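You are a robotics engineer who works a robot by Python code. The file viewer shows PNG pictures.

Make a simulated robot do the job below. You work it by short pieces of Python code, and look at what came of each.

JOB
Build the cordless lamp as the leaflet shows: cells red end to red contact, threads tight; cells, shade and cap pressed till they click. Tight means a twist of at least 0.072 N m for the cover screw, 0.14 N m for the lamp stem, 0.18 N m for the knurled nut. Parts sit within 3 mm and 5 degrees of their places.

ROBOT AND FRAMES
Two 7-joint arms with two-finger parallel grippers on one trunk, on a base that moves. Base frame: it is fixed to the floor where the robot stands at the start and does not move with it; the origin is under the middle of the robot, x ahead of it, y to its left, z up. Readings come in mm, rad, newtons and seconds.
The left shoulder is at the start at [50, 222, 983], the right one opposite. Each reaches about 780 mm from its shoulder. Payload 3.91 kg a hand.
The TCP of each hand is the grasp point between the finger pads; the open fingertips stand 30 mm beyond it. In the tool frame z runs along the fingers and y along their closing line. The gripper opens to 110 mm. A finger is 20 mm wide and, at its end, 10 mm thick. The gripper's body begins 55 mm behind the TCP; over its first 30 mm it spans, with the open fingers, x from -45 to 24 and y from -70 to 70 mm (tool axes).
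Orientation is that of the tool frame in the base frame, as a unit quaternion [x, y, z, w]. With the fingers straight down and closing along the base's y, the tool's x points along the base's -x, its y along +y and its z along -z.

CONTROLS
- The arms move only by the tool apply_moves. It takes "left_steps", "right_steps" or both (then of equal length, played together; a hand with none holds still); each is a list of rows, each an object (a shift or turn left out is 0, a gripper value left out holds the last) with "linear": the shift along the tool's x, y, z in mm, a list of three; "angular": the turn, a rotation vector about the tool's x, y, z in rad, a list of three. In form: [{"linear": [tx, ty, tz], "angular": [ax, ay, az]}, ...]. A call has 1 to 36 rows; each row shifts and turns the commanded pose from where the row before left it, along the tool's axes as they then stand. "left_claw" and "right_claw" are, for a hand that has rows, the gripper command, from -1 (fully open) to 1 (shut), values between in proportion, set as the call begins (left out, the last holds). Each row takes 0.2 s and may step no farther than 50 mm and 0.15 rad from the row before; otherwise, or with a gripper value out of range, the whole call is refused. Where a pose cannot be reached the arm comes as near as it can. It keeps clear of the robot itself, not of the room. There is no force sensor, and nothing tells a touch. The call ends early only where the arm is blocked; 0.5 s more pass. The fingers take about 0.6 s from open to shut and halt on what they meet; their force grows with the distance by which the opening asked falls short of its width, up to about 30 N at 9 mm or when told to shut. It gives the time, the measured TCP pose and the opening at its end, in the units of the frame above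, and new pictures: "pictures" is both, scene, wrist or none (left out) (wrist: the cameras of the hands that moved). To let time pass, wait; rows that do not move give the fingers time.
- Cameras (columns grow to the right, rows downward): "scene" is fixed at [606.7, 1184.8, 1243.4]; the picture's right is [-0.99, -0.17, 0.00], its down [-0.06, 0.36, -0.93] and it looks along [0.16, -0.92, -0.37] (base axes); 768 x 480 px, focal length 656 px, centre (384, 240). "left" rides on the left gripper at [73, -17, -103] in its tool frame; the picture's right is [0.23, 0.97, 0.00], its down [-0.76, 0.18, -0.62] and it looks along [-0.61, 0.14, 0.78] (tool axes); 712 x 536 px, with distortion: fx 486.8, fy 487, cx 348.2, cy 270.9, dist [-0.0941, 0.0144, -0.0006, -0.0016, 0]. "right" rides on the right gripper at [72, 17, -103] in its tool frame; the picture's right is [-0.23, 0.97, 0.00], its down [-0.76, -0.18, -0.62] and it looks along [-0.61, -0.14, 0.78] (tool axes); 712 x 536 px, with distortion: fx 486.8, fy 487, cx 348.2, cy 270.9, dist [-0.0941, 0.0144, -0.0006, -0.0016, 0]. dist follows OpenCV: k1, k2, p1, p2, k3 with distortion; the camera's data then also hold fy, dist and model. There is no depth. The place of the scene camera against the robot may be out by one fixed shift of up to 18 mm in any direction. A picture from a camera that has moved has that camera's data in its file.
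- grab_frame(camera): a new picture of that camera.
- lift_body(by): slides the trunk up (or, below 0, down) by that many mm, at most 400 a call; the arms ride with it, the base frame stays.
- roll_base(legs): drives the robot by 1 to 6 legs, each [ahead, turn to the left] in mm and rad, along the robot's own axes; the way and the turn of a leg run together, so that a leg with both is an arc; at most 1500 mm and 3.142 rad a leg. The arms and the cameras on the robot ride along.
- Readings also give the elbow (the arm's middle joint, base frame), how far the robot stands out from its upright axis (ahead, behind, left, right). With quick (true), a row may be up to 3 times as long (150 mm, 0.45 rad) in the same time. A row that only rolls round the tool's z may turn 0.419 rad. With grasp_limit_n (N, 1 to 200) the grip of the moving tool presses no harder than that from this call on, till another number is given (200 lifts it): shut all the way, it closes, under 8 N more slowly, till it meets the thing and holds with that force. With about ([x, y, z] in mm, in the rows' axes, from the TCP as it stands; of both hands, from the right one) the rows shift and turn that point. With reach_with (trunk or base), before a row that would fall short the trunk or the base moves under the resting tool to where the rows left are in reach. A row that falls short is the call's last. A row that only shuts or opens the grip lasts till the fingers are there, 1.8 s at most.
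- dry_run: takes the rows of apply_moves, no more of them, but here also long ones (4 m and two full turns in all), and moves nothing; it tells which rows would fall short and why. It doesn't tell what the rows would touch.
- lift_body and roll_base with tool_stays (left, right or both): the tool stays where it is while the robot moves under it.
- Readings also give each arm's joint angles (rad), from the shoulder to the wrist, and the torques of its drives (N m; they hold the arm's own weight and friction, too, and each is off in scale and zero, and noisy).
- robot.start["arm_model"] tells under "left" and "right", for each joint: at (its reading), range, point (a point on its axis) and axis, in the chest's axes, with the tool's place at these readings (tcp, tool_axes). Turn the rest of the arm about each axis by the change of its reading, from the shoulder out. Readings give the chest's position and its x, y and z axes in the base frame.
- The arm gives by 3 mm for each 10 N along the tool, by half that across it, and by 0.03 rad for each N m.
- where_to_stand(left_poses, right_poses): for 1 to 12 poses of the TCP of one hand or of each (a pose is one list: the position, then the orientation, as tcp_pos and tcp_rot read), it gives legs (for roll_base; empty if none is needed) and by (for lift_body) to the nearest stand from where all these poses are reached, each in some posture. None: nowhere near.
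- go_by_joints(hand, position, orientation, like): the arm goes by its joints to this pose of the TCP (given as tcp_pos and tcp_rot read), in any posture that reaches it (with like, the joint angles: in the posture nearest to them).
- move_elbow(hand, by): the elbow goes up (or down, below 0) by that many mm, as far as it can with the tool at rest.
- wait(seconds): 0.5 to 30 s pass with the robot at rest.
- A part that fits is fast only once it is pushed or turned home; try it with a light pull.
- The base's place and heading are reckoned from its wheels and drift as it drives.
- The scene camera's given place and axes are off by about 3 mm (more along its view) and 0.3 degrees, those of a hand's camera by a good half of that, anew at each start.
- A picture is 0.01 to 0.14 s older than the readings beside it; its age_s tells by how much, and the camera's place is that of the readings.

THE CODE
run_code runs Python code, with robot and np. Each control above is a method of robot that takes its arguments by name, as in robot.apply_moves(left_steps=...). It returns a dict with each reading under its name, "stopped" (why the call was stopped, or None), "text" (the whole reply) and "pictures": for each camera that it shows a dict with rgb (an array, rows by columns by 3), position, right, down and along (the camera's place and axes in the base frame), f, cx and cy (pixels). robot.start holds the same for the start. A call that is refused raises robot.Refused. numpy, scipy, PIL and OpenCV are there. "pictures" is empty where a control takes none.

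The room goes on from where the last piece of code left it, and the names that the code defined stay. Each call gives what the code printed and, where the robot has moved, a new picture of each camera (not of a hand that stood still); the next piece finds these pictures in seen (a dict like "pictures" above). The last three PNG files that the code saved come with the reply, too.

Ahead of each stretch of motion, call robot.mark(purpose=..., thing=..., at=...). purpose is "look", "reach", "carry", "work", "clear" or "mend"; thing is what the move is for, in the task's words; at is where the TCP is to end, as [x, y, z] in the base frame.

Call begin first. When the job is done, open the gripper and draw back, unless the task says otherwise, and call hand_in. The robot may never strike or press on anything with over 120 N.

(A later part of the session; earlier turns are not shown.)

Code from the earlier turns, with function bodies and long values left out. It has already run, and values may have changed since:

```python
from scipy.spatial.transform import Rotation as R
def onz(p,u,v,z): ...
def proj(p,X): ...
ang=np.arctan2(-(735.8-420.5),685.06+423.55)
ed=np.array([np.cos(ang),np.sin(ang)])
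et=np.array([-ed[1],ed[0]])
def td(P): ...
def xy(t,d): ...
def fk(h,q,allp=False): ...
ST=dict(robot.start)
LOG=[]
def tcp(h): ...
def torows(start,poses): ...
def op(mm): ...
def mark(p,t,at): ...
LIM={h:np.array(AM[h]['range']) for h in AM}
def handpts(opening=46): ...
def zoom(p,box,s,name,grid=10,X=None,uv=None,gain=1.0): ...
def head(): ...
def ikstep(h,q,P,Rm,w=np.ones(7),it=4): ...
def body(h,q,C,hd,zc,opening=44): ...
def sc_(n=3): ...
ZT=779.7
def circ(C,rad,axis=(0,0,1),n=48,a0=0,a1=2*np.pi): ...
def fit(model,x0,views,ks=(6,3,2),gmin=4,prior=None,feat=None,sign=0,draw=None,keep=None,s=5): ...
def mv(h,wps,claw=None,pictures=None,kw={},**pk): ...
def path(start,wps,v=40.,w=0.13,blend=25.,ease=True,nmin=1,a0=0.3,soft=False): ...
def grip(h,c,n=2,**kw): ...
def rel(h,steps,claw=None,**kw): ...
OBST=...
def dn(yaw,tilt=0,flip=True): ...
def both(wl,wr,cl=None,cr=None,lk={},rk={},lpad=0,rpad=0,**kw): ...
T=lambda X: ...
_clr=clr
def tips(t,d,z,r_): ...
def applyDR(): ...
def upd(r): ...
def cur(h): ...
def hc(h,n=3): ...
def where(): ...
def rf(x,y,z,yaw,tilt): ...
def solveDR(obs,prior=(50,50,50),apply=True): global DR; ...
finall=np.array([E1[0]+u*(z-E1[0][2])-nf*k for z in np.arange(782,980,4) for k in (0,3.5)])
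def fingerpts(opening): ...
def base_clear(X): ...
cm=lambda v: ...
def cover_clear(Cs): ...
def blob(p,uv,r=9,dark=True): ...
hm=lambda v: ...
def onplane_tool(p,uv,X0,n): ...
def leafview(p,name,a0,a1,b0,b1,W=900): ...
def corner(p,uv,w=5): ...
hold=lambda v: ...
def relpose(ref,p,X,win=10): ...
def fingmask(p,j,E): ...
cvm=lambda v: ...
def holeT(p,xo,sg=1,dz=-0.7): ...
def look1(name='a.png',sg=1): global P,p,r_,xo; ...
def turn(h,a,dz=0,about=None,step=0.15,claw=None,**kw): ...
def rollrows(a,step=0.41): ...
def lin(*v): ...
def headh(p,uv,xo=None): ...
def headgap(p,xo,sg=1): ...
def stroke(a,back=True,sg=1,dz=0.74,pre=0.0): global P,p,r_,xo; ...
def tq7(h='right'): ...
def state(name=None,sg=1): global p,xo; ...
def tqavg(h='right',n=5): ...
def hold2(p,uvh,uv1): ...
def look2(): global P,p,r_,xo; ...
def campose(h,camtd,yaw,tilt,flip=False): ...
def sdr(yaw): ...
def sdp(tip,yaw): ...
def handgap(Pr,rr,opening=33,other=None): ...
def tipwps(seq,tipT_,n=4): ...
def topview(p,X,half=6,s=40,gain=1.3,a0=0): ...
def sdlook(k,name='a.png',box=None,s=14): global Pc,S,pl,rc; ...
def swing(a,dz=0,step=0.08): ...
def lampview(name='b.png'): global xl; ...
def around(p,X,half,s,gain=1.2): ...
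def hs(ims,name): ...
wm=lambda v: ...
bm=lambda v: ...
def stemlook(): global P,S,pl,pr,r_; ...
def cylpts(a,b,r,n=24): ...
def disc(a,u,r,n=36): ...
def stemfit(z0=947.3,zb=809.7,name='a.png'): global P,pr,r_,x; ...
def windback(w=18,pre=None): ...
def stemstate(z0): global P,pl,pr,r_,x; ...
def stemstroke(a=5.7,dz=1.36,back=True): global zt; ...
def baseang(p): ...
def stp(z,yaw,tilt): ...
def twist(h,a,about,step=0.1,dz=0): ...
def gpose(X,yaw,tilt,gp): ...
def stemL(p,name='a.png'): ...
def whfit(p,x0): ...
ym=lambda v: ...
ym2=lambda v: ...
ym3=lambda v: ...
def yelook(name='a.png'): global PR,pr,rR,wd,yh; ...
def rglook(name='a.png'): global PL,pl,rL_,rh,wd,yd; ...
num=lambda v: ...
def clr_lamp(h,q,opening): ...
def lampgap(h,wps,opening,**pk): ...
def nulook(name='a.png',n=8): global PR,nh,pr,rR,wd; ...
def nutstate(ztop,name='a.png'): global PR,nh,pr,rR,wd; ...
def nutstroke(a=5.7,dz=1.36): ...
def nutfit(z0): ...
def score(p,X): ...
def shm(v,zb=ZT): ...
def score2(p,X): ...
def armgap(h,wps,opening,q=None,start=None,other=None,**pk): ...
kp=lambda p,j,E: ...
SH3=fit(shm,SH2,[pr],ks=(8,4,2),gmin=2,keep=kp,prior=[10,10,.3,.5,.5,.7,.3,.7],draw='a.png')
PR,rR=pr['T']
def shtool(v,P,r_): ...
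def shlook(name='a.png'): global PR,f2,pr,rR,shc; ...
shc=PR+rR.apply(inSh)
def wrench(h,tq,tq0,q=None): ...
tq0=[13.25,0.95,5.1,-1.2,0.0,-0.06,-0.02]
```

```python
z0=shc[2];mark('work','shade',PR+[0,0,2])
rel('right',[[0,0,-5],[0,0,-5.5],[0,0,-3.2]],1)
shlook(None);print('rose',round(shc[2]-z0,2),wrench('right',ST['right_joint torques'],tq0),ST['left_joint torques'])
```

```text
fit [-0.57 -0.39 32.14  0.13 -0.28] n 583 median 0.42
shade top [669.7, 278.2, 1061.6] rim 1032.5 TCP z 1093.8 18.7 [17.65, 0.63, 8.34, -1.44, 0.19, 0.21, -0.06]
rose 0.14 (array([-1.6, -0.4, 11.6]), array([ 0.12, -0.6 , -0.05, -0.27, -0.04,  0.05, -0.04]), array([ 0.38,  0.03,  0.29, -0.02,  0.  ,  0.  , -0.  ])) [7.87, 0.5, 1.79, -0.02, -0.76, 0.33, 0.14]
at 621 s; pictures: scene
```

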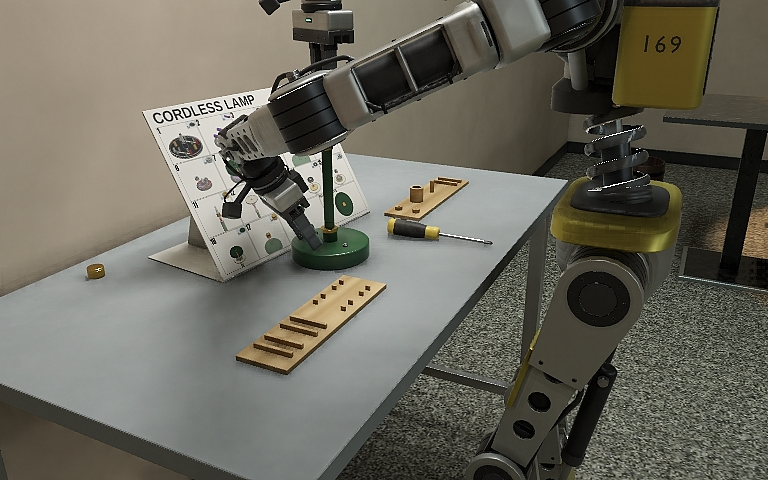

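```python
mark('clear','shade',PR)
rel('right',[[0,0,4.5]],1);print(wrench('right',ST['right_joint torques'],tq0)[0])
grip('right',op(34),n=1)
pr=hc('right',8);PR,rR=pr['T']
def shw(v):
    Rt=R.from_rotvec([v[3]/100,v[4]/100,0]) if len(v)>3 else R.identity()
    return [np.array(v[:3])+Rt.apply(X) for X in shm(np.r_[0,0,SH3[2:]],zb=-29.1)]
SW=fit(shw,np.r_[shc,0,0],[pr],ks=(6,4,2),gmin=2,keep=lambda p,j,E:fingmask(p,j,E)&(E[:,1]>4),draw='a.png');print(T(SW[:3]),T(PR))
Sn=sc_(8);zoom(Sn,(75,250,115,290),14,'b.png',grid=5,gain=1.3)
print(ST['chest position'],ST['left_joint angles'],LIM['left'].tolist())
for fl in(True,False):print(fl,dn(1.57,0.87,fl).as_matrix().round(2))
print(et,ed,ang)
```

```text
[ 0.3  0.8 -0.1]
opening 34.3
fit [ 892.46  132.4  1062.9    -0.08    0.25] n 721 median 0.36
[669.2, 278.5, 1062.9] [669.7, 278.9, 1094.5]
[456.5, 183.4, 1214.5] [1.093, 0.503, -1.463, 1.166, 1.754, -1.292, -1.642] [[-1.15192, 2.96706], [-0.40143, 2.56563], [-2.56563, 2.56563], [0.03491, 2.51327], [-2.86234, 2.86234], [-2.00713, 2.00713], [-3.00197, 3.00197]]
True [[ 0.2   0.95  0.23]
 [ 0.61 -0.3   0.73]
 [ 0.76  0.   -0.64]]
False [[-0.2  -0.95  0.23]
 [-0.61  0.3   0.73]
 [-0.76  0.   -0.64]]
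[0.3  0.95] [ 0.95 -0.3 ] -0.3069095790695823
at 622 s; pictures: scene, right, a.png, b.png
```

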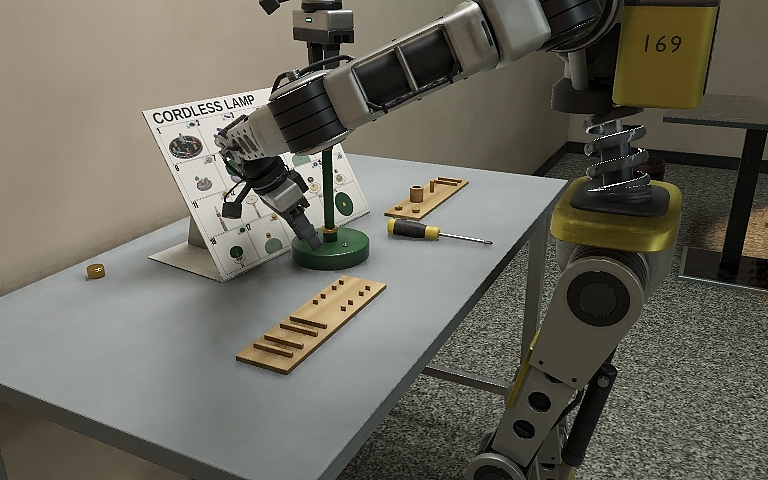

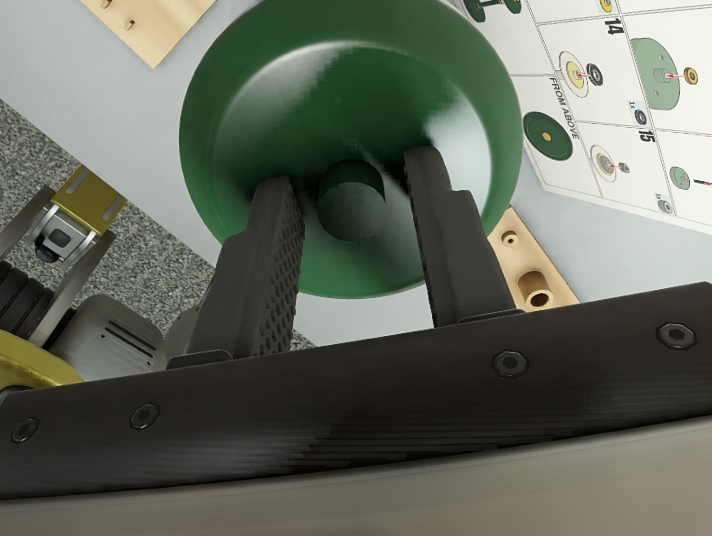

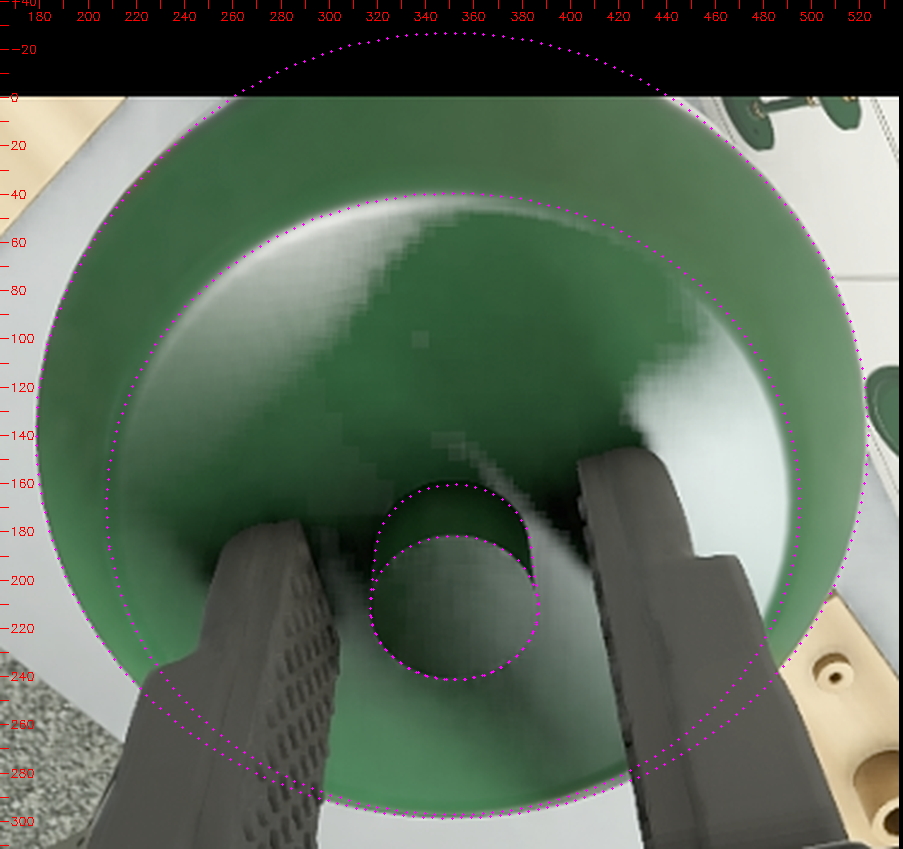

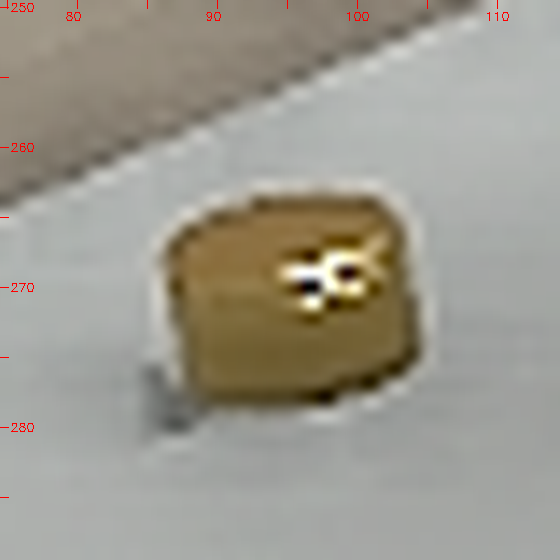

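```python
def capm(v,zb=ZT): return [np.vstack([circ([v[0],v[1],zb],v[2]),circ([v[0],v[1],zb+v[3]],v[2])])]
CP=fit(capm,np.r_[xy(919.5,583.3),13,16],[Sn],ks=(3,2),gmin=2);print(td(CP[:2]),CP)
OBST.pop('shade',None);OBST.pop('nut',None);OBST.pop('ring',None);OBST['cap']=(*td(CP[:2]),14,797)
def clr_lamp(h,q,opening,zc=None):
    C_=np.array(ST['chest position']);zc=C_[2] if zc is None else zc
    X,rad=body(h,q,C_[:2],head(),zc,opening);r=np.linalg.norm(X[:,:2]-xy(670,278),axis=1)
    parts=[(9,810,985),(22,985,1020),(53,1020,1032),(58,1032,1049),(52,1049,1056),(46,1056,1062),(10.2,1062,1077)]
    return min((np.hypot(np.maximum(r-a,0),np.maximum(np.maximum(z0-X[:,2],X[:,2]-z1),0))-rad).min() for a,z0,z1 in parts)
C=np.array(ST['chest position']);qL=np.array(ST['left_joint angles']);sL=cur('left')
def sim(h,q,start,wps,zc,opening,**pk):
    q=np.array(q,float);Cc=np.r_[C[:2],zc];Rz=R.from_euler('z',head());qs=[];em=0;worst={}
    for P,r_ in path(start,wps,v=20,w=0.07,ease=False,**pk):
        for i in range(2):q,e1,e2=ikstep(h,q,Rz.inv().apply(P-Cc),(Rz.inv()*r_).as_matrix())
        qs.append(q);em=max(em,e1,e2*300)
        c=_clr(h,q,C[:2],head(),zc,opening,('stem','disc','socket','peg','handle','cap'));c['lamp']=int(clr_lamp(h,q,opening,zc))
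        X,rad=body(h,q,C[:2],head(),zc,opening);c['fin']=int((np.linalg.norm(X[:,None]-finall[None],axis=2).min(1)-rad).min())
        for k,v in c.items():worst[k]=min(worst.get(k,999),v)
    qs=np.array(qs);return q,worst,round(em,1),np.minimum(qs-LIM[h][:,0],LIM[h][:,1]-qs).min(0).round(2)
for zc in(1100,1120):
  for yw in(-0.3,0,0.2):
    for tl in(0.6,0.75,0.87,1.0):
        rC=dn(yw,tl);Pg=np.r_[CP[:2],ZT+10]-rC.apply([-3,0,22]);dz=C[2]-zc
        wq=[(sL[0]+[0,0,15],sL[1]),(sL[0]+[0,0,15]-sL[1].apply([0,0,40])+np.r_[40*et,0],sL[1]),(np.r_[xy(900,330),950],dn(0.5,0.2)),(Pg+[0,0,dz],rC)]
        q,wo,em,mar=sim('left',qL,sL,wq,C[2],48)
        X,rad=body('left',q,C[:2],head(),zc,44)
        print(zc,yw,tl,'err',em,q.round(2),_clr('left',q,C[:2],head(),zc,44,('stem','disc','socket','peg','handle','cap','cover')),'table',(X[:,2]-rad).min().round(0)-ZT)
```

```text
fit [1258.11  281.79   13.15   16.81] n 56 median 0.09
[922.05 581.95] [1258.11  281.79   13.15   16.81]
1100 -0.3 0.6 err 113.7 [ 1.32  0.73 -1.48  1.19  1.35 -0.83 -2.92] {'leaf': 0, 'wall': 155} table 33.299999999999955
1100 -0.3 0.75 err 99.7 [ 1.43  0.61 -1.79  1.04  1.51 -0.62 -2.88] {'leaf': 0, 'wall': 132} table 6.2999999999999545
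1100 -0.3 0.87 err 82.2 [ 1.35  0.56 -1.71  0.91  1.53 -0.47 -2.99] {'leaf': 2, 'wall': 97} table 9.299999999999955
1100 -0.3 1.0 err 62.5 [ 1.21  0.74 -1.51  1.08  1.3  -0.29 -2.98] {'leaf': 13, 'wall': 107} table 26.299999999999955
1100 0 0.6 err 40.9 [ 1.32  0.51 -1.48  0.74  1.3  -0.8  -2.85] {'leaf': 19, 'wall': 106} table 13.299999999999955
1100 0 0.75 err 18.0 [ 1.27  0.5  -1.49  0.7   1.22 -0.6  -2.82] {'leaf': 37, 'wall': 88} table 2.2999999999999545
1100 0 0.87 err 0.0 [ 1.24  0.48 -1.51  0.63  1.24 -0.42 -2.85] {'leaf': 44, 'wall': 73} table -0.7000000000000455
1100 0 1.0 err 0.0 [ 1.23  0.53 -1.62  0.73  0.91 -0.26 -2.43] {'leaf': 43, 'wall': 74} table -0.7000000000000455
1100 0.2 0.6 err 16.9 [ 1.34  0.3  -1.52  0.36  1.3  -0.77 -2.8 ] {'leaf': 26, 'wall': 80} table 4.2999999999999545
1100 0.2 0.75 err 0.0 [ 1.29  0.34 -1.51  0.47  1.14 -0.62 -2.64] {'leaf': 16, 'wall': 66} table -0.7000000000000455
1100 0.2 0.87 err 0.0 [ 1.27  0.44 -1.58  0.66  0.87 -0.53 -2.31] {'leaf': 14, 'wall': 66} table -0.7000000000000455
1100 0.2 1.0 err 0.0 [ 1.22  0.48 -1.6   0.76  0.5  -0.47 -1.95] {'leaf': 12, 'wall': 67} table -0.7000000000000455
1120 -0.3 0.6 err 114.5 [ 1.3   0.72 -1.48  1.16  1.36 -0.8  -2.94] {'leaf': 1, 'wall': 155} table 38.299999999999955
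1120 -0.3 0.75 err 99.7 [ 1.25  0.74 -1.49  1.18  1.27 -0.61 -2.89] {'leaf': 1, 'wall': 139} table 35.299999999999955
1120 -0.3 0.87 err 97.1 [ 1.38  0.55 -1.81  0.94  1.5  -0.43 -2.85] {'leaf': -6, 'wall': 102} table 20.299999999999955
1120 -0.3 1.0 err 78.8 [ 1.29  0.53 -1.74  0.84  1.54 -0.31 -3.  ] {'leaf': 3, 'wall': 91} table 4.2999999999999545
1120 0 0.6 err 44.4 [ 1.3   0.5  -1.48  0.7   1.33 -0.78 -2.89] {'leaf': 17, 'wall': 107} table 20.299999999999955
1120 0 0.75 err 18.3 [ 1.24  0.47 -1.49  0.64  1.25 -0.56 -2.87] {'leaf': 38, 'wall': 89} table 3.2999999999999545
1120 0 0.87 err 0.0 [ 1.21  0.42 -1.5   0.53  1.32 -0.38 -2.95] {'leaf': 44, 'wall': 73} table -0.7000000000000455
1120 0 1.0 err 0.0 [ 1.21  0.48 -1.67  0.64  0.96 -0.2  -2.45] {'leaf': 43, 'wall': 74} table -0.7000000000000455
1120 0.2 0.6 err 16.3 [ 1.3   0.2  -1.45  0.17  1.33 -0.73 -2.92] {'leaf': 21, 'wall': 81} table 3.2999999999999545
1120 0.2 0.75 err 0.0 [ 1.25  0.27 -1.49  0.31  1.2  -0.56 -2.75] {'leaf': 16, 'wall': 66} table -0.7000000000000455
1120 0.2 0.87 err 0.0 [ 1.23  0.39 -1.59  0.57  0.9  -0.47 -2.33] {'leaf': 14, 'wall': 66} table -0.7000000000000455
1120 0.2 1.0 err 0.0 [ 1.19  0.44 -1.6   0.68  0.48 -0.42 -1.92] {'leaf': 12, 'wall': 67} table -0.7000000000000455
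at 622 s; pictures: none, as the robot has not moved
```

```python
print(T(tcp('left')[0]),T(tcp('right')[0]),ST['left_opening'],ST['right_opening'],ST['chest position'])
H=handpts(26);print(H[H[:,2]>15].round(1).tolist()[:40])
zc=1100.;dzT=C[2]-zc;TLT=0.88;rC=dn(0.07,TLT)
GP=np.array([-3.0,0,23.5]);Pg=np.r_[CP[:2],ZT+13.5]-rC.apply(GP)
wq=[(sL[0]+[0,0,15],sL[1]),(sL[0]+[0,0,15]-sL[1].apply([0,0,40])+np.r_[40*et,0],sL[1]),(np.r_[xy(900,330),950],dn(0.5,0.2)),(Pg+[0,0,dzT],rC)]
qg,wo,em,mar=sim('left',qL,sL,wq,C[2],48);print(qg.round(2),wo,em,mar)
X,rad=body('left',qg,C[:2],head(),zc,44);print('table',(X[:,2]-rad).min()-ZT,_clr('left',qg,C[:2],head(),zc,44,('stem','disc','socket','peg','handle','cap','cover')))
for yw in(0.07,-0.3,-0.6,-0.9,-1.2,-1.5):
    rP=dn(yw,TLT);Pp=np.r_[xy(670,278),1077+8+13.5]-rP.apply(GP)
    w=[(Pg+[0,0,40],rC),(np.r_[xy(915,400),1000],dn(0.07+(yw-0.07)*0.3,TLT)),(np.r_[xy(800,290),1140],dn(0.07+(yw-0.07)*0.7,TLT)),(Pp+[0,0,10],rP),(Pp,rP)]
    q,wo,em,mar=sim('left',qg,(Pg,rC),w,zc,26);print(yw,q.round(2),wo,em,mar)
```

```text
[713.3, 305.8, 840.7] [669.7, 278.6, 1094.1] 47.2 34.3 [456.5, 183.4, 1214.5]
[[-10.0, -26.0, 30.0, 0.0], [-10.0, 26.0, 30.0, 0.0], [10.0, -26.0, 30.0, 0.0], [10.0, 26.0, 30.0, 0.0]]
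[ 1.26  0.49 -1.56  0.69  1.04 -0.45 -2.57] {'leaf': 16, 'wall': 72, 'cover': 17, 'lamp': 39, 'fin': 97} 0.0 [1.6  0.89 0.99 0.66 1.07 0.59 0.43]
table 3.9633289218418213 {'leaf': 35, 'wall': 72}
0.07 [ 1.93  0.5  -1.38  2.19  1.15 -1.8  -1.52] {'leaf': 17, 'wall': 72, 'cover': 207, 'lamp': 19, 'fin': 107} 0.0 [1.03 0.9  1.   0.29 1.67 0.21 0.46]
-0.3 [ 1.9   0.73 -1.35  2.27  1.21 -1.45 -1.89] {'leaf': 19, 'wall': 72, 'cover': 207, 'lamp': 19, 'fin': 108} 0.0 [1.06 0.92 1.   0.25 1.55 0.55 0.46]
-0.6 [ 1.85  0.88 -1.33  2.24  1.37 -1.19 -2.29] {'leaf': 19, 'wall': 72, 'cover': 207, 'lamp': 19, 'fin': 108} 0.0 [1.09 0.92 1.   0.28 1.4  0.78 0.46]
-0.9 [ 1.8   0.96 -1.32  2.13  1.65 -1.02 -2.79] {'leaf': 20, 'wall': 72, 'cover': 207, 'lamp': 19, 'fin': 108} 0.0 [1.12 0.92 1.01 0.38 1.19 0.88 0.2 ]
-1.2 [ 1.41  1.2  -1.13  2.51  1.54 -0.97 -2.98] {'leaf': 21, 'wall': 72, 'cover': 195, 'lamp': 0, 'fin': 108} 129.6 [1.31 0.92 1.01 0.   1.3  1.04 0.02]
-1.5 [ 1.58  0.74 -1.5   2.34  1.49 -0.78 -2.95] {'leaf': 21, 'wall': 72, 'cover': 140, 'lamp': 0, 'fin': 108} 208.3 [1.17 0.92 0.76 0.13 1.36 1.22 0.05]
at 622 s; pictures: none, as the robot has not moved
```

```python
sL=cur('left');sR=cur('right')
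PH=Pg+[0,0,22]-rC.apply([0,0,20])
wl=[(sL[0]+[0,0,18],sL[1]),(sL[0]+[0,0,18]-sL[1].apply([0,0,30])+np.r_[60*et,0],sL[1]),(np.r_[xy(935,320),945],dn(0.5,0.2)),(PH+[0,0,dzT],rC)]
qh,wo,em,mar=sim('left',qL,sL,wl,C[2],48);print(qh.round(2),wo,em,mar)
wr=[(sR[0]+[0,0,32],sR[1]),(np.r_[xy(600,235),1135],sR[1]),(np.r_[xy(470,150),1120],sR[1])]
qr,wo,em,mar=sim('right',ST['right_joint angles'],sR,wr,C[2],34);print(qr.round(2),wo,em,mar)
for z_ in np.linspace(C[2],zc,5):
    print(round(z_),_clr('left',qh,C[:2],head(),z_,48,('stem','disc','socket','peg','handle')),round(clr_lamp('left',qh,48,z_)),round(clr_lamp('right',qr,34,z_)))
for h,w_,s_ in(('left',wl,sL),('right',wr,sR)):
    rows=torows(s_,path(s_,w_,blend=22,soft=(h=='left')));print(h,len(rows))
    print(robot.dry_run(**{h+'_steps':rows})['text'][:400])
print(T(PH),T(Pg))
```

```text
[ 1.3   0.62 -1.53  0.94  0.92 -0.57 -2.43] {'leaf': 22, 'wall': 87, 'cover': 17, 'lamp': 38, 'fin': 101} 0.0 [1.62 0.94 1.03 0.85 1.06 0.59 0.57]
[ 1.71  0.74 -1.33  2.27 -1.28  1.76  0.51] {'leaf': 186, 'wall': 328, 'cover': 274, 'lamp': 21, 'fin': 225} 0.0 [1.23 0.4  1.1  0.24 1.41 0.25 2.49]
1214 {'leaf': 22, 'wall': 87, 'cover': 269, 'cap': 138} 169 173
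1186 {'leaf': 21, 'wall': 87, 'cover': 251, 'cap': 110} 165 158
1157 {'leaf': 19, 'wall': 87, 'cover': 235, 'cap': 82} 164 137
1129 {'leaf': 17, 'wall': 87, 'cover': 219, 'cap': 56} 165 117
1100 {'leaf': 24, 'wall': 87, 'cover': 206, 'cap': 33} 169 100
left 21
every row is in reach
right 10
every row is in reach
[919.8, 550.4, 845.2] [920.9, 565.8, 810.5]
at 622 s; pictures: scene
```

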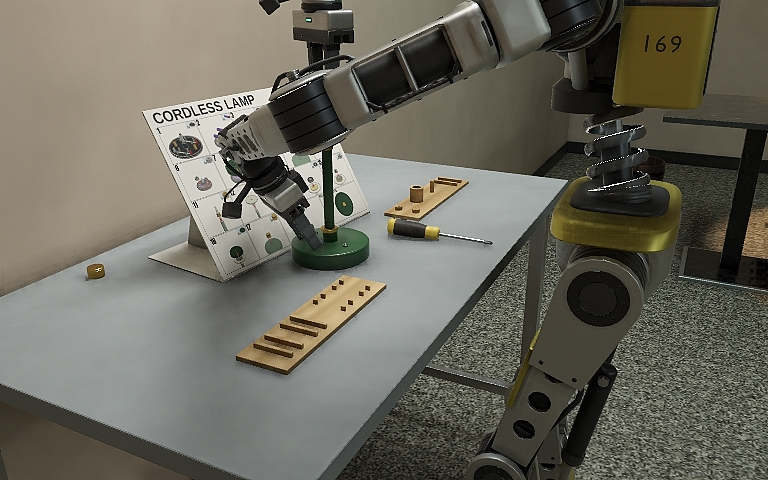

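```python
print('stand corners',T(onz(Sn,148,258,ZT)),T(onz(Sn,223,281,ZT)))
rC=dn(0.02,TLT);Pg=np.r_[CP[:2],ZT+13.5]-rC.apply(GP)
PH=Pg+[0,0,24]-rC.apply([0,0,24])+np.r_[14*et,0]
wl=[(sL[0]+[0,0,18],sL[1]),(sL[0]+[0,0,18]-sL[1].apply([0,0,30])+np.r_[60*et,0],sL[1]),(np.r_[xy(950,320),945],dn(0.5,0.2)),(PH+[0,0,dzT],rC)]
qh,wo,em,mar=sim('left',qL,sL,wl,C[2],48);print(qh.round(2),wo,em,mar)
print([(round(z_),_clr('left',qh,C[:2],head(),z_,48,('stem','disc','socket','peg','handle','cover'))) for z_ in np.linspace(C[2],zc,5)])
q2,wo,em,mar=sim('left',qh,(PH,rC),[(Pg+[0,0,10],rC),(Pg,rC)],zc,44);print(q2.round(2),wo,em,mar)
print(robot.dry_run(left_steps=torows(sL,path(sL,wl+[(Pg+[0,0,dzT],rC)],blend=22,soft=True)))['text'][:300])
```

```text
stand corners [827.7, 560.8, 779.7] [844.3, 378.2, 779.7]
[ 1.29  0.66 -1.51  0.94  1.04 -0.54 -2.6 ] {'leaf': 37, 'wall': 92, 'cover': 17, 'lamp': 38, 'fin': 101} 0.0 [1.63 0.94 1.04 0.87 1.06 0.59 0.4 ]
[(1214, {'leaf': 41, 'wall': 92, 'cap': 141}), (1186, {'leaf': 39, 'wall': 92, 'cap': 112}), (1157, {'leaf': 38, 'wall': 92, 'cap': 84}), (1129, {'leaf': 36, 'wall': 92, 'cap': 56}), (1100, {'leaf': 37, 'wall': 92, 'cap': 29})]
[ 1.24  0.5  -1.5   0.68  1.13 -0.44 -2.74] {'leaf': 38, 'wall': 74, 'cover': 200, 'lamp': 168, 'fin': 113} 0.0 [1.69 0.9  1.06 0.64 1.73 1.5  0.27]
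every row is in reach
at 622 s; pictures: scene
```

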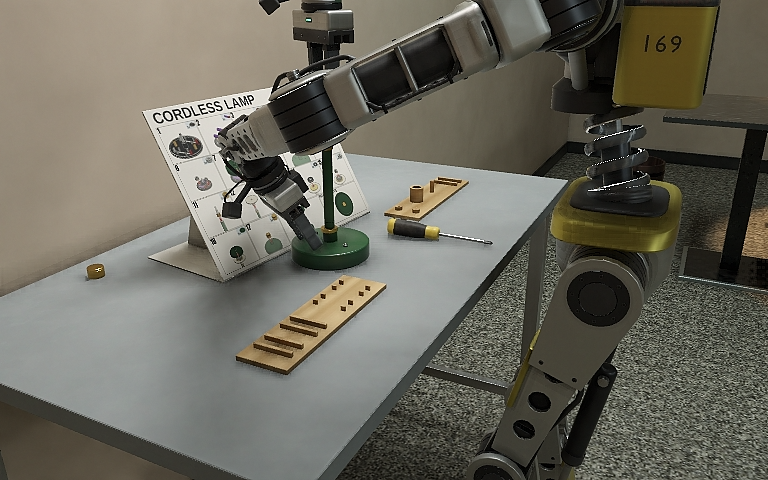

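```python
mark('reach','cap',PH+[0,0,dzT])
both(wl,wr,op(48),op(34),lk=dict(blend=22,soft=True),rk=dict(blend=20))
print(T(tcp('left')[0]),T(tcp('right')[0]),ST['left_joint angles'],ST['right_joint angles'],ST['chest position'])
C=np.array(ST['chest position'])
print([(round(z_),_clr('left',ST['left_joint angles'],C[:2],head(),z_,48,('stem','disc','socket','peg','handle','cover')),round(clr_lamp('right',ST['right_joint angles'],34,z_))) for z_ in np.linspace(C[2],zc,4)])
Sn2=sc_(6);zoom(Sn2,(270,60,390,170),7,'a.png',gain=1.3)
```

```text
rows 21 10
[936.0, 544.9, 960.8] [470.6, 151.2, 1117.5] [1.279, 0.661, -1.487, 0.946, 1.011, -0.538, -2.59] [1.696, 0.737, -1.326, 2.271, -1.283, 1.758, 0.51] [457.1, 183.9, 1214.7]
[(1215, {'leaf': 41, 'wall': 93, 'cap': 138}, 172), (1176, {'leaf': 39, 'wall': 93, 'cap': 100}, 148), (1138, {'leaf': 37, 'wall': 93, 'cap': 62}, 121), (1100, {'leaf': 37, 'wall': 93, 'cap': 27}, 97)]
at 626 s; pictures: scene, right, left, a.png
```

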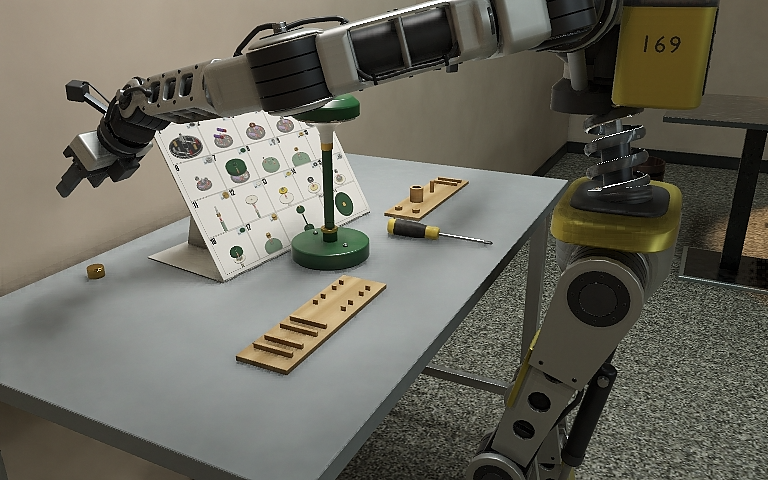

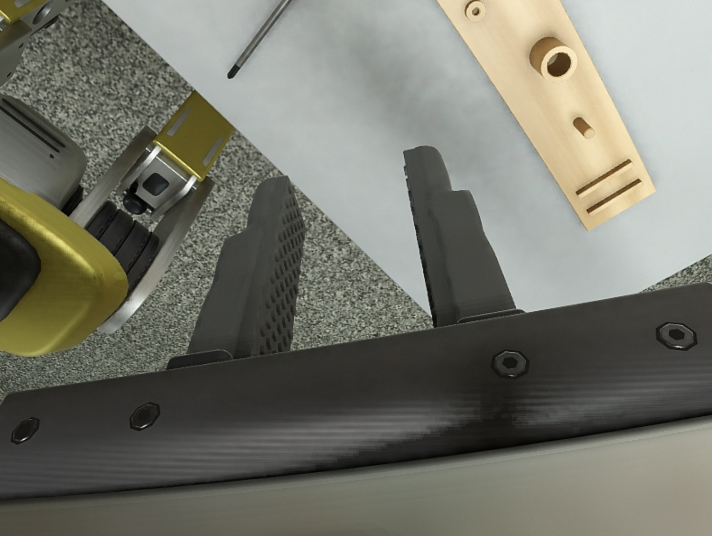

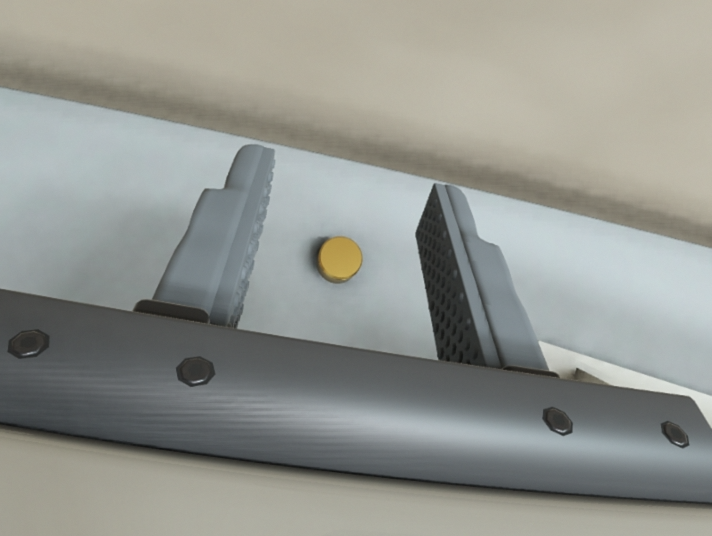

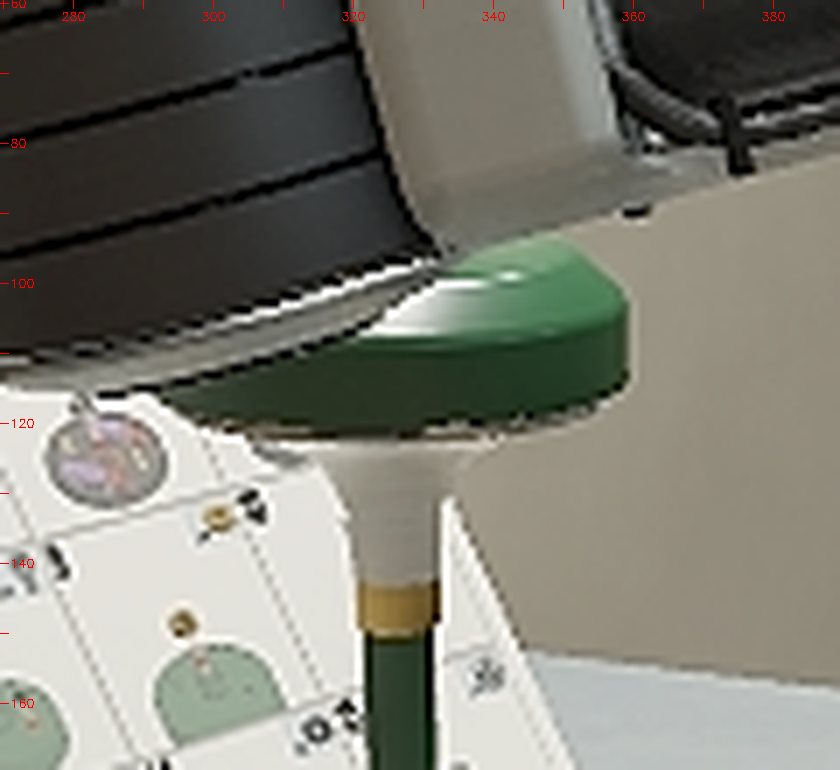

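```python
plc0=hc('left',6)
mark('reach','cap',PH)
upd(robot.lift_body(by=-114));C=np.array(ST['chest position']);print(C,T(tcp('left')[0]),T(tcp('right')[0]))
pl=hc('left',8);PL,rL_=pl['T']
capm2=lambda v,zb=ZT:[np.vstack([circ([v[0],v[1],zb],v[2]),circ([v[0],v[1],zb+v[3]-1],v[2])])]
Xc=onz(pl,*proj(pl,np.r_[CP[:2],ZT+16])[0],ZT+16)
CP2=fit(capm2,CP,[pl],ks=(14,6,2),gmin=3,prior=[20,20,0.5,1],draw='a.png');print(td(CP2[:2]))
Sn3=sc_(8);zoom(Sn3,(270,60,390,170),7,'b.png',gain=1.3)
```

```text
[ 456.7  183.1 1099.8] [935.8, 545.4, 846.4] [469.8, 151.0, 1004.7]
fit [1259.57  277.65   13.47   17.23] n 122 median 0.08
[918.55 584.6 ]
at 628 s; pictures: scene, right, left, a.png, b.png
```

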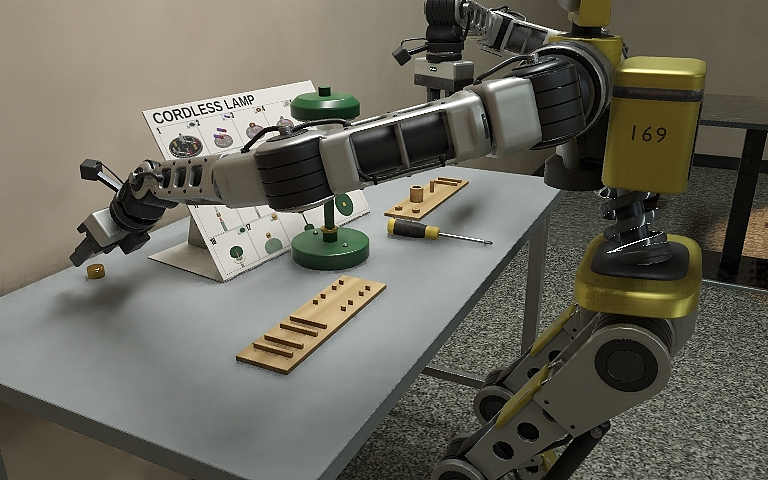

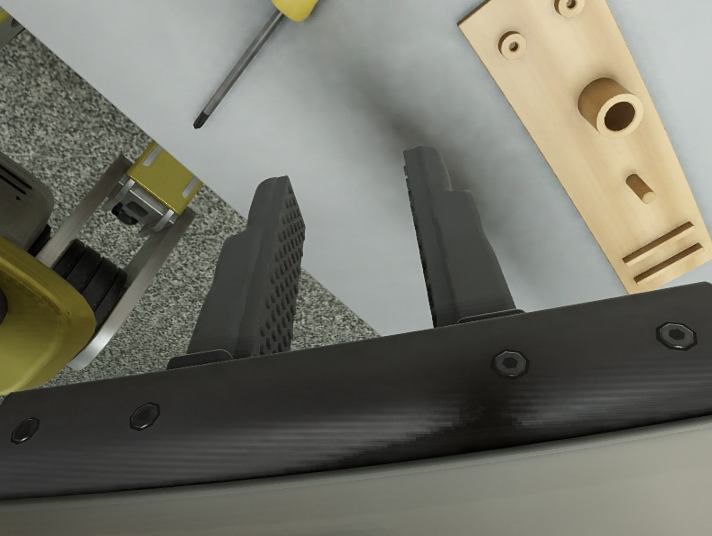

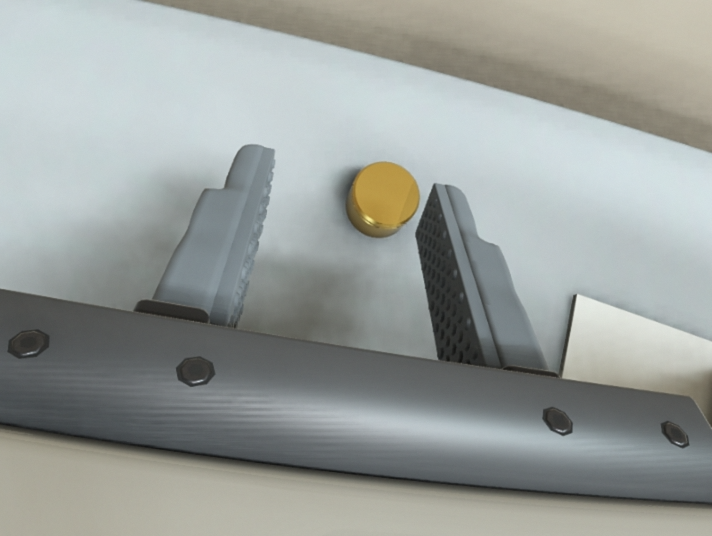

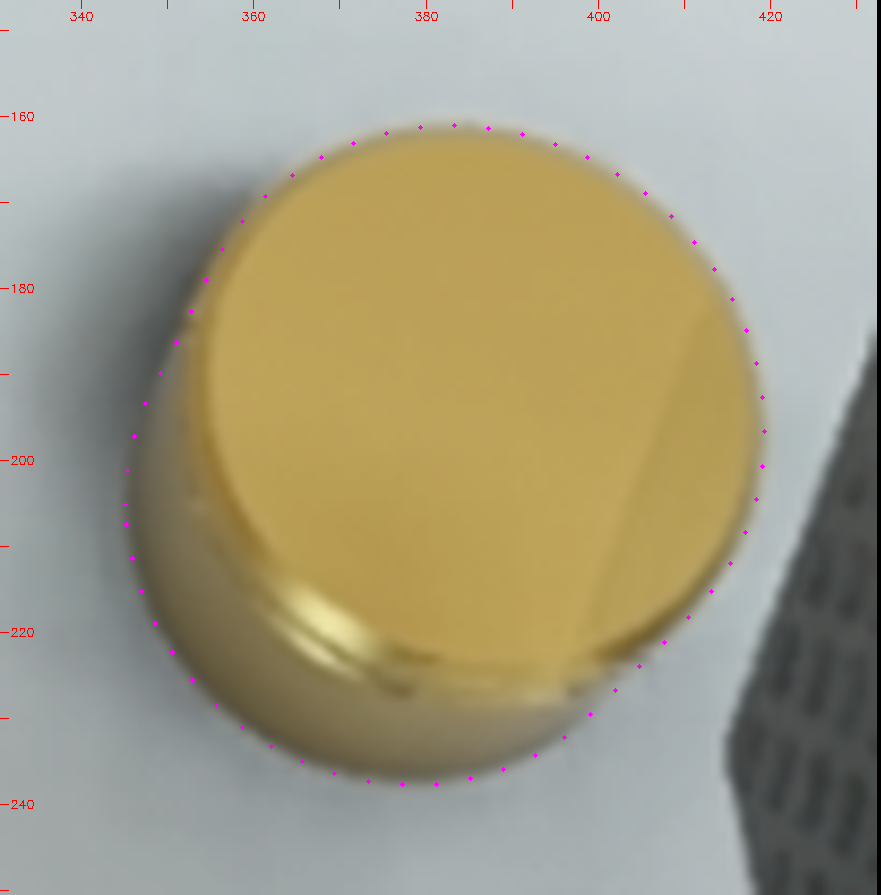

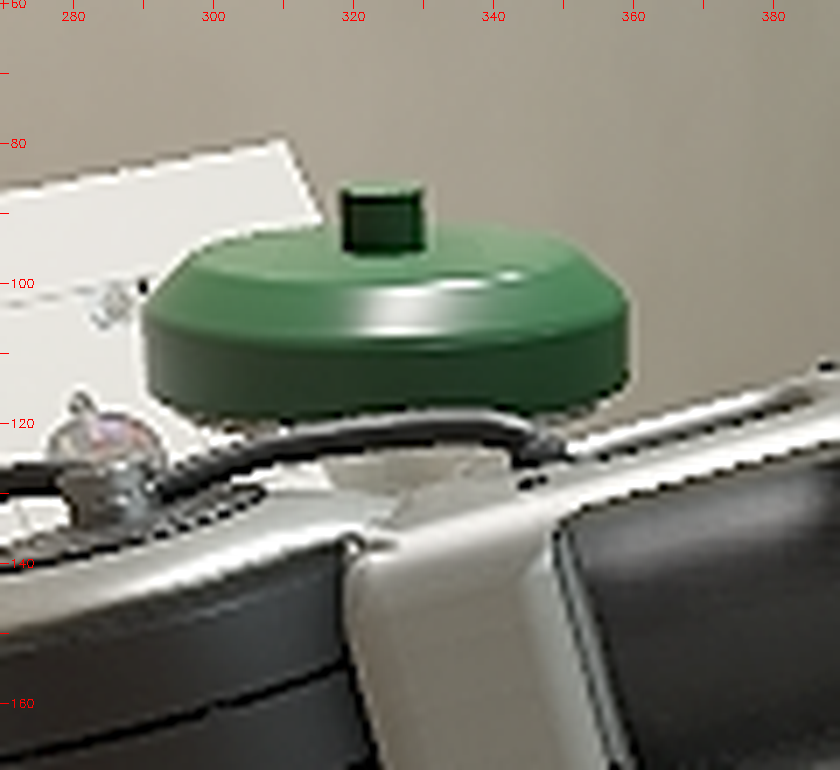

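```python
cj=fit(lambda v:capm2(v[:4],v[4]),np.r_[CP2,ZT],[pl,plc0],ks=(6,3,2),gmin=3,prior=[20,20,1,2,5]);print(td(cj[:2]),cj[2:])
Pg=np.r_[CP2[:2],ZT+13.5]-rC.apply(GP)
q2,wo,em,mar=sim('left',ST['left_joint angles'],cur('left'),[(Pg+[0,0,12]-rC.apply([0,0,6]),rC),(Pg,rC)],C[2],44);print(q2.round(2),wo,em,mar)
mark('reach','cap',Pg)
mv('left',[(Pg+[0,0,14]-rC.apply([0,0,6]),rC),(Pg+[0,0,0.5],rC)],op(44),blend=8,v=25)
pl=hc('left',8);PL,rL_=pl['T']
CP3=fit(lambda v:capm2(np.r_[v[:2],CP2[2:]],v[2]),np.r_[CP2[:2],ZT],[pl],ks=(10,5,2),gmin=3,draw='a.png');print(td(CP3[:2]),CP3[2],T(PL))
print('axis pt in tool',rL_.inv().apply(np.r_[CP3[:2],CP3[2]+13.5]-PL),'low corner',(PL+rL_.apply([-10,0,30.5]))[2]-CP3[2],rL_.inv().apply([0,0,1]),rC.inv().apply([0,0,1]))
Sn3=sc_(6);zoom(Sn3,(55,215,135,290),10,'b.png',gain=1.3)
```

```text
fit [1259.19  278.04   13.36   17.33  780.86] n 191 median 0.13
[918.8  584.11] [ 13.36  17.33 780.86]
[ 1.25  0.48 -1.52  0.66  1.15 -0.43 -2.74] {'leaf': 36, 'wall': 71, 'cover': 198, 'lamp': 164, 'fin': 109} 0.0 [1.68 0.88 1.04 0.62 1.71 1.5  0.26]
fit [1259.22  278.17  779.25] n 131 median 0.15
[918.94 584.1 ] 779.2538887061008 [918.1, 568.3, 810.2]
axis pt in tool [-3.33 -0.43 23.31] low corner 3.779463171238035 [ 0.77 -0.   -0.64] [ 0.77  0.   -0.64]
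at 630 s; pictures: scene, left, a.png, b.png
```

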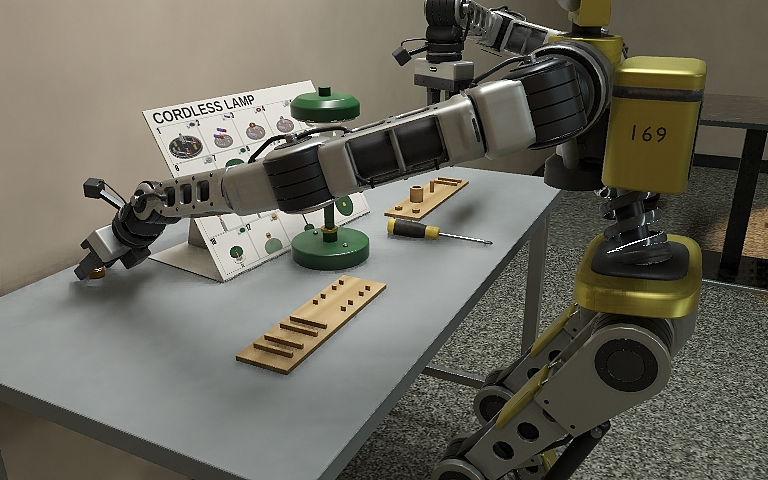

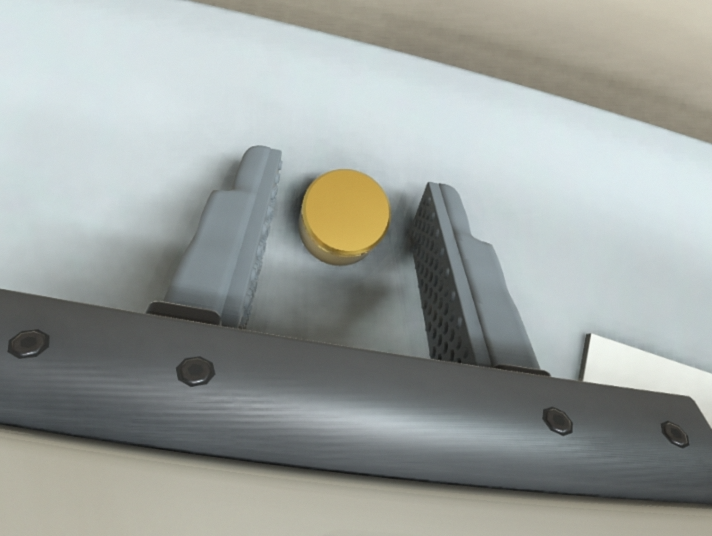

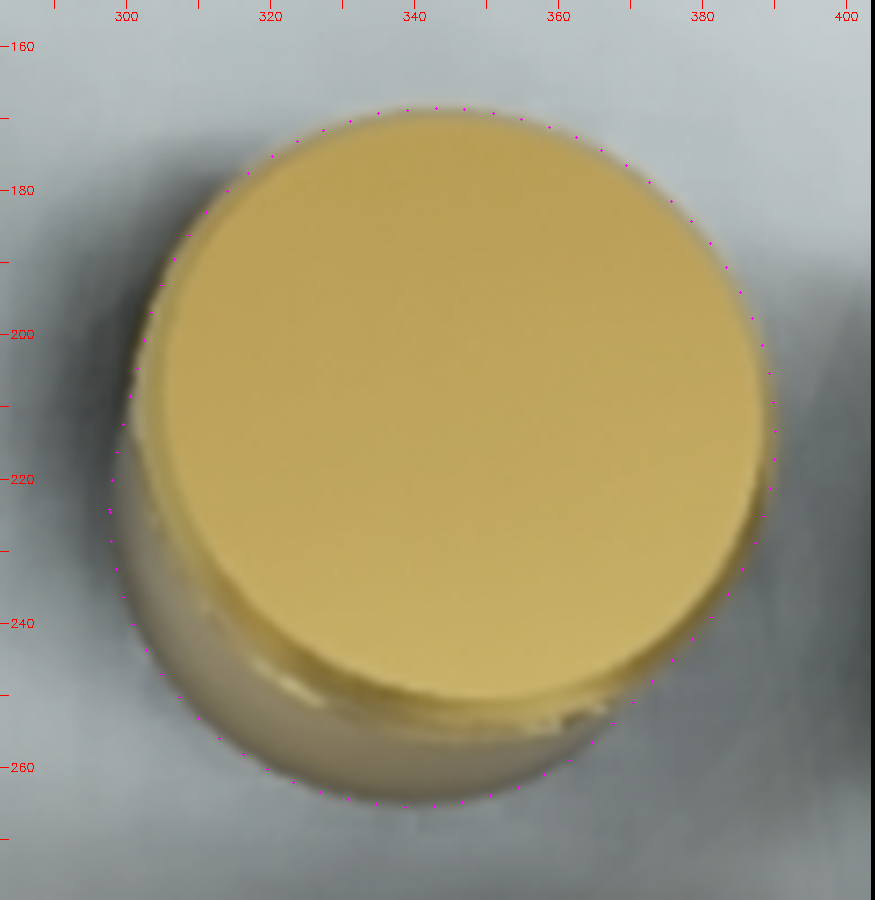

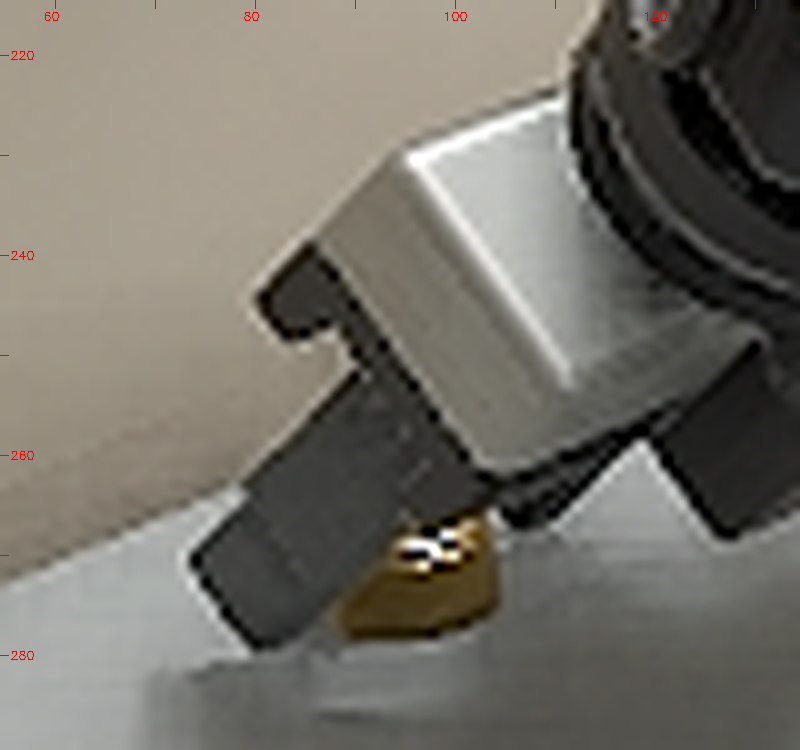

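```python
grip('left',1,n=2)
pl=hc('left',8);PL,rL_=pl['T']
def captool(v,P,r_):
    u=np.array([np.sin(TLT+v[3]/100),v[4]/100,-np.cos(TLT+v[3]/100)]);u/=np.linalg.norm(u);b=np.array(v[:3])
    return [P+r_.apply(np.vstack([circ(b,CP2[2],u),circ(b+u*(CP2[3]-1),CP2[2],u)]))]
kpl=lambda p,j,E:fingmask(p,j,E)
CP4=fit(lambda v:capm2(np.r_[v[:2],CP2[2:]],v[2]),CP3,[pl],ks=(6,4,2),gmin=3,keep=kpl,prior=[5,5,1],draw='a.png');inCp=rL_.inv().apply(CP4-PL);upC=rL_.inv().apply([0,0,1]);print(inCp,upC)
pCp0=pl
Ss=sc_(8);SWs=fit(shw,np.r_[xy(670,278),1061.7],[Sn3],ks=(3,2),gmin=3,keep=lambda p,j,E:E[:,1]<116,prior=[1.5,1.5,5]);print('scene shade',T(SWs))
rP=dn(-0.3,TLT);BZ=1061.7+13.6;TP=np.r_[xy(670,278),BZ+7]-rP.apply(inCp)
w=[(PL+[0,0,40]+np.r_[8*et,0],rC),(np.r_[xy(935,400),1000],dn(-0.05,TLT)),(np.r_[xy(830,280),1135],dn(-0.2,TLT)),(TP+[0,0,14]+np.r_[25*et,0],rP),(TP,rP)]
q,wo,em,mar=sim('left',ST['left_joint angles'],cur('left'),w,C[2],26,blend=25);print(q.round(2),wo,em,mar)
hl=body('right',ST['right_joint angles'],C[:2],head(),C[2],34)
print(armgap('left',w,26,blend=25,soft=True)[0])
rows=torows(cur('left'),path(cur('left'),w,blend=25,soft=True));print(len(rows),robot.dry_run(left_steps=rows)['text'][:200])
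print([(round(np.linalg.norm((P+r_.apply(inCp))[:2]-xy(670,278))),round((P+r_.apply(inCp))[2])) for P,r_ in path(cur('left'),w,blend=25,soft=True)])
```

```text
opening 25.4
fit [1259.05  277.7   779.65] n 80 median 0.06
[-13.44   0.    31.64] [ 0.77 -0.   -0.64]
fit [ 893.33  133.28 1062.19] n 268 median 0.31
scene shade [670.3, 279.1, 1062.2]
[ 1.87  0.73 -1.33  2.27  1.2  -1.47 -1.89] {'leaf': 29, 'wall': 71, 'cover': 212, 'lamp': 17, 'fin': 112} 0.0 [1.09 0.92 1.04 0.24 1.51 0.54 0.29]
[(292, 164), (293, 165), (294, 166), (297, 169), (304, 177), (312, 176), (313, 168), (313, 165), (313, 160), (313, 154), (313, 141), (293, 121), (269, 108), (249, 107), (228, 97), (196, 76), (158, 48), (120, 31), (89, 19), (72, 16), (67, 18)]
21 every row is in reach
[(394, 781), (395, 785), (396, 791), (397, 805), (391, 828), (371, 855), (351, 881), (333, 908), (317, 935), (301, 961), (277, 988), (249, 1014), (222, 1040), (195, 1065), (170, 1091), (134, 1103), (94, 1101), (53, 1098), (22, 1092), (5, 1085), (0, 1082)]
at 630 s; pictures: scene, left, a.png
```

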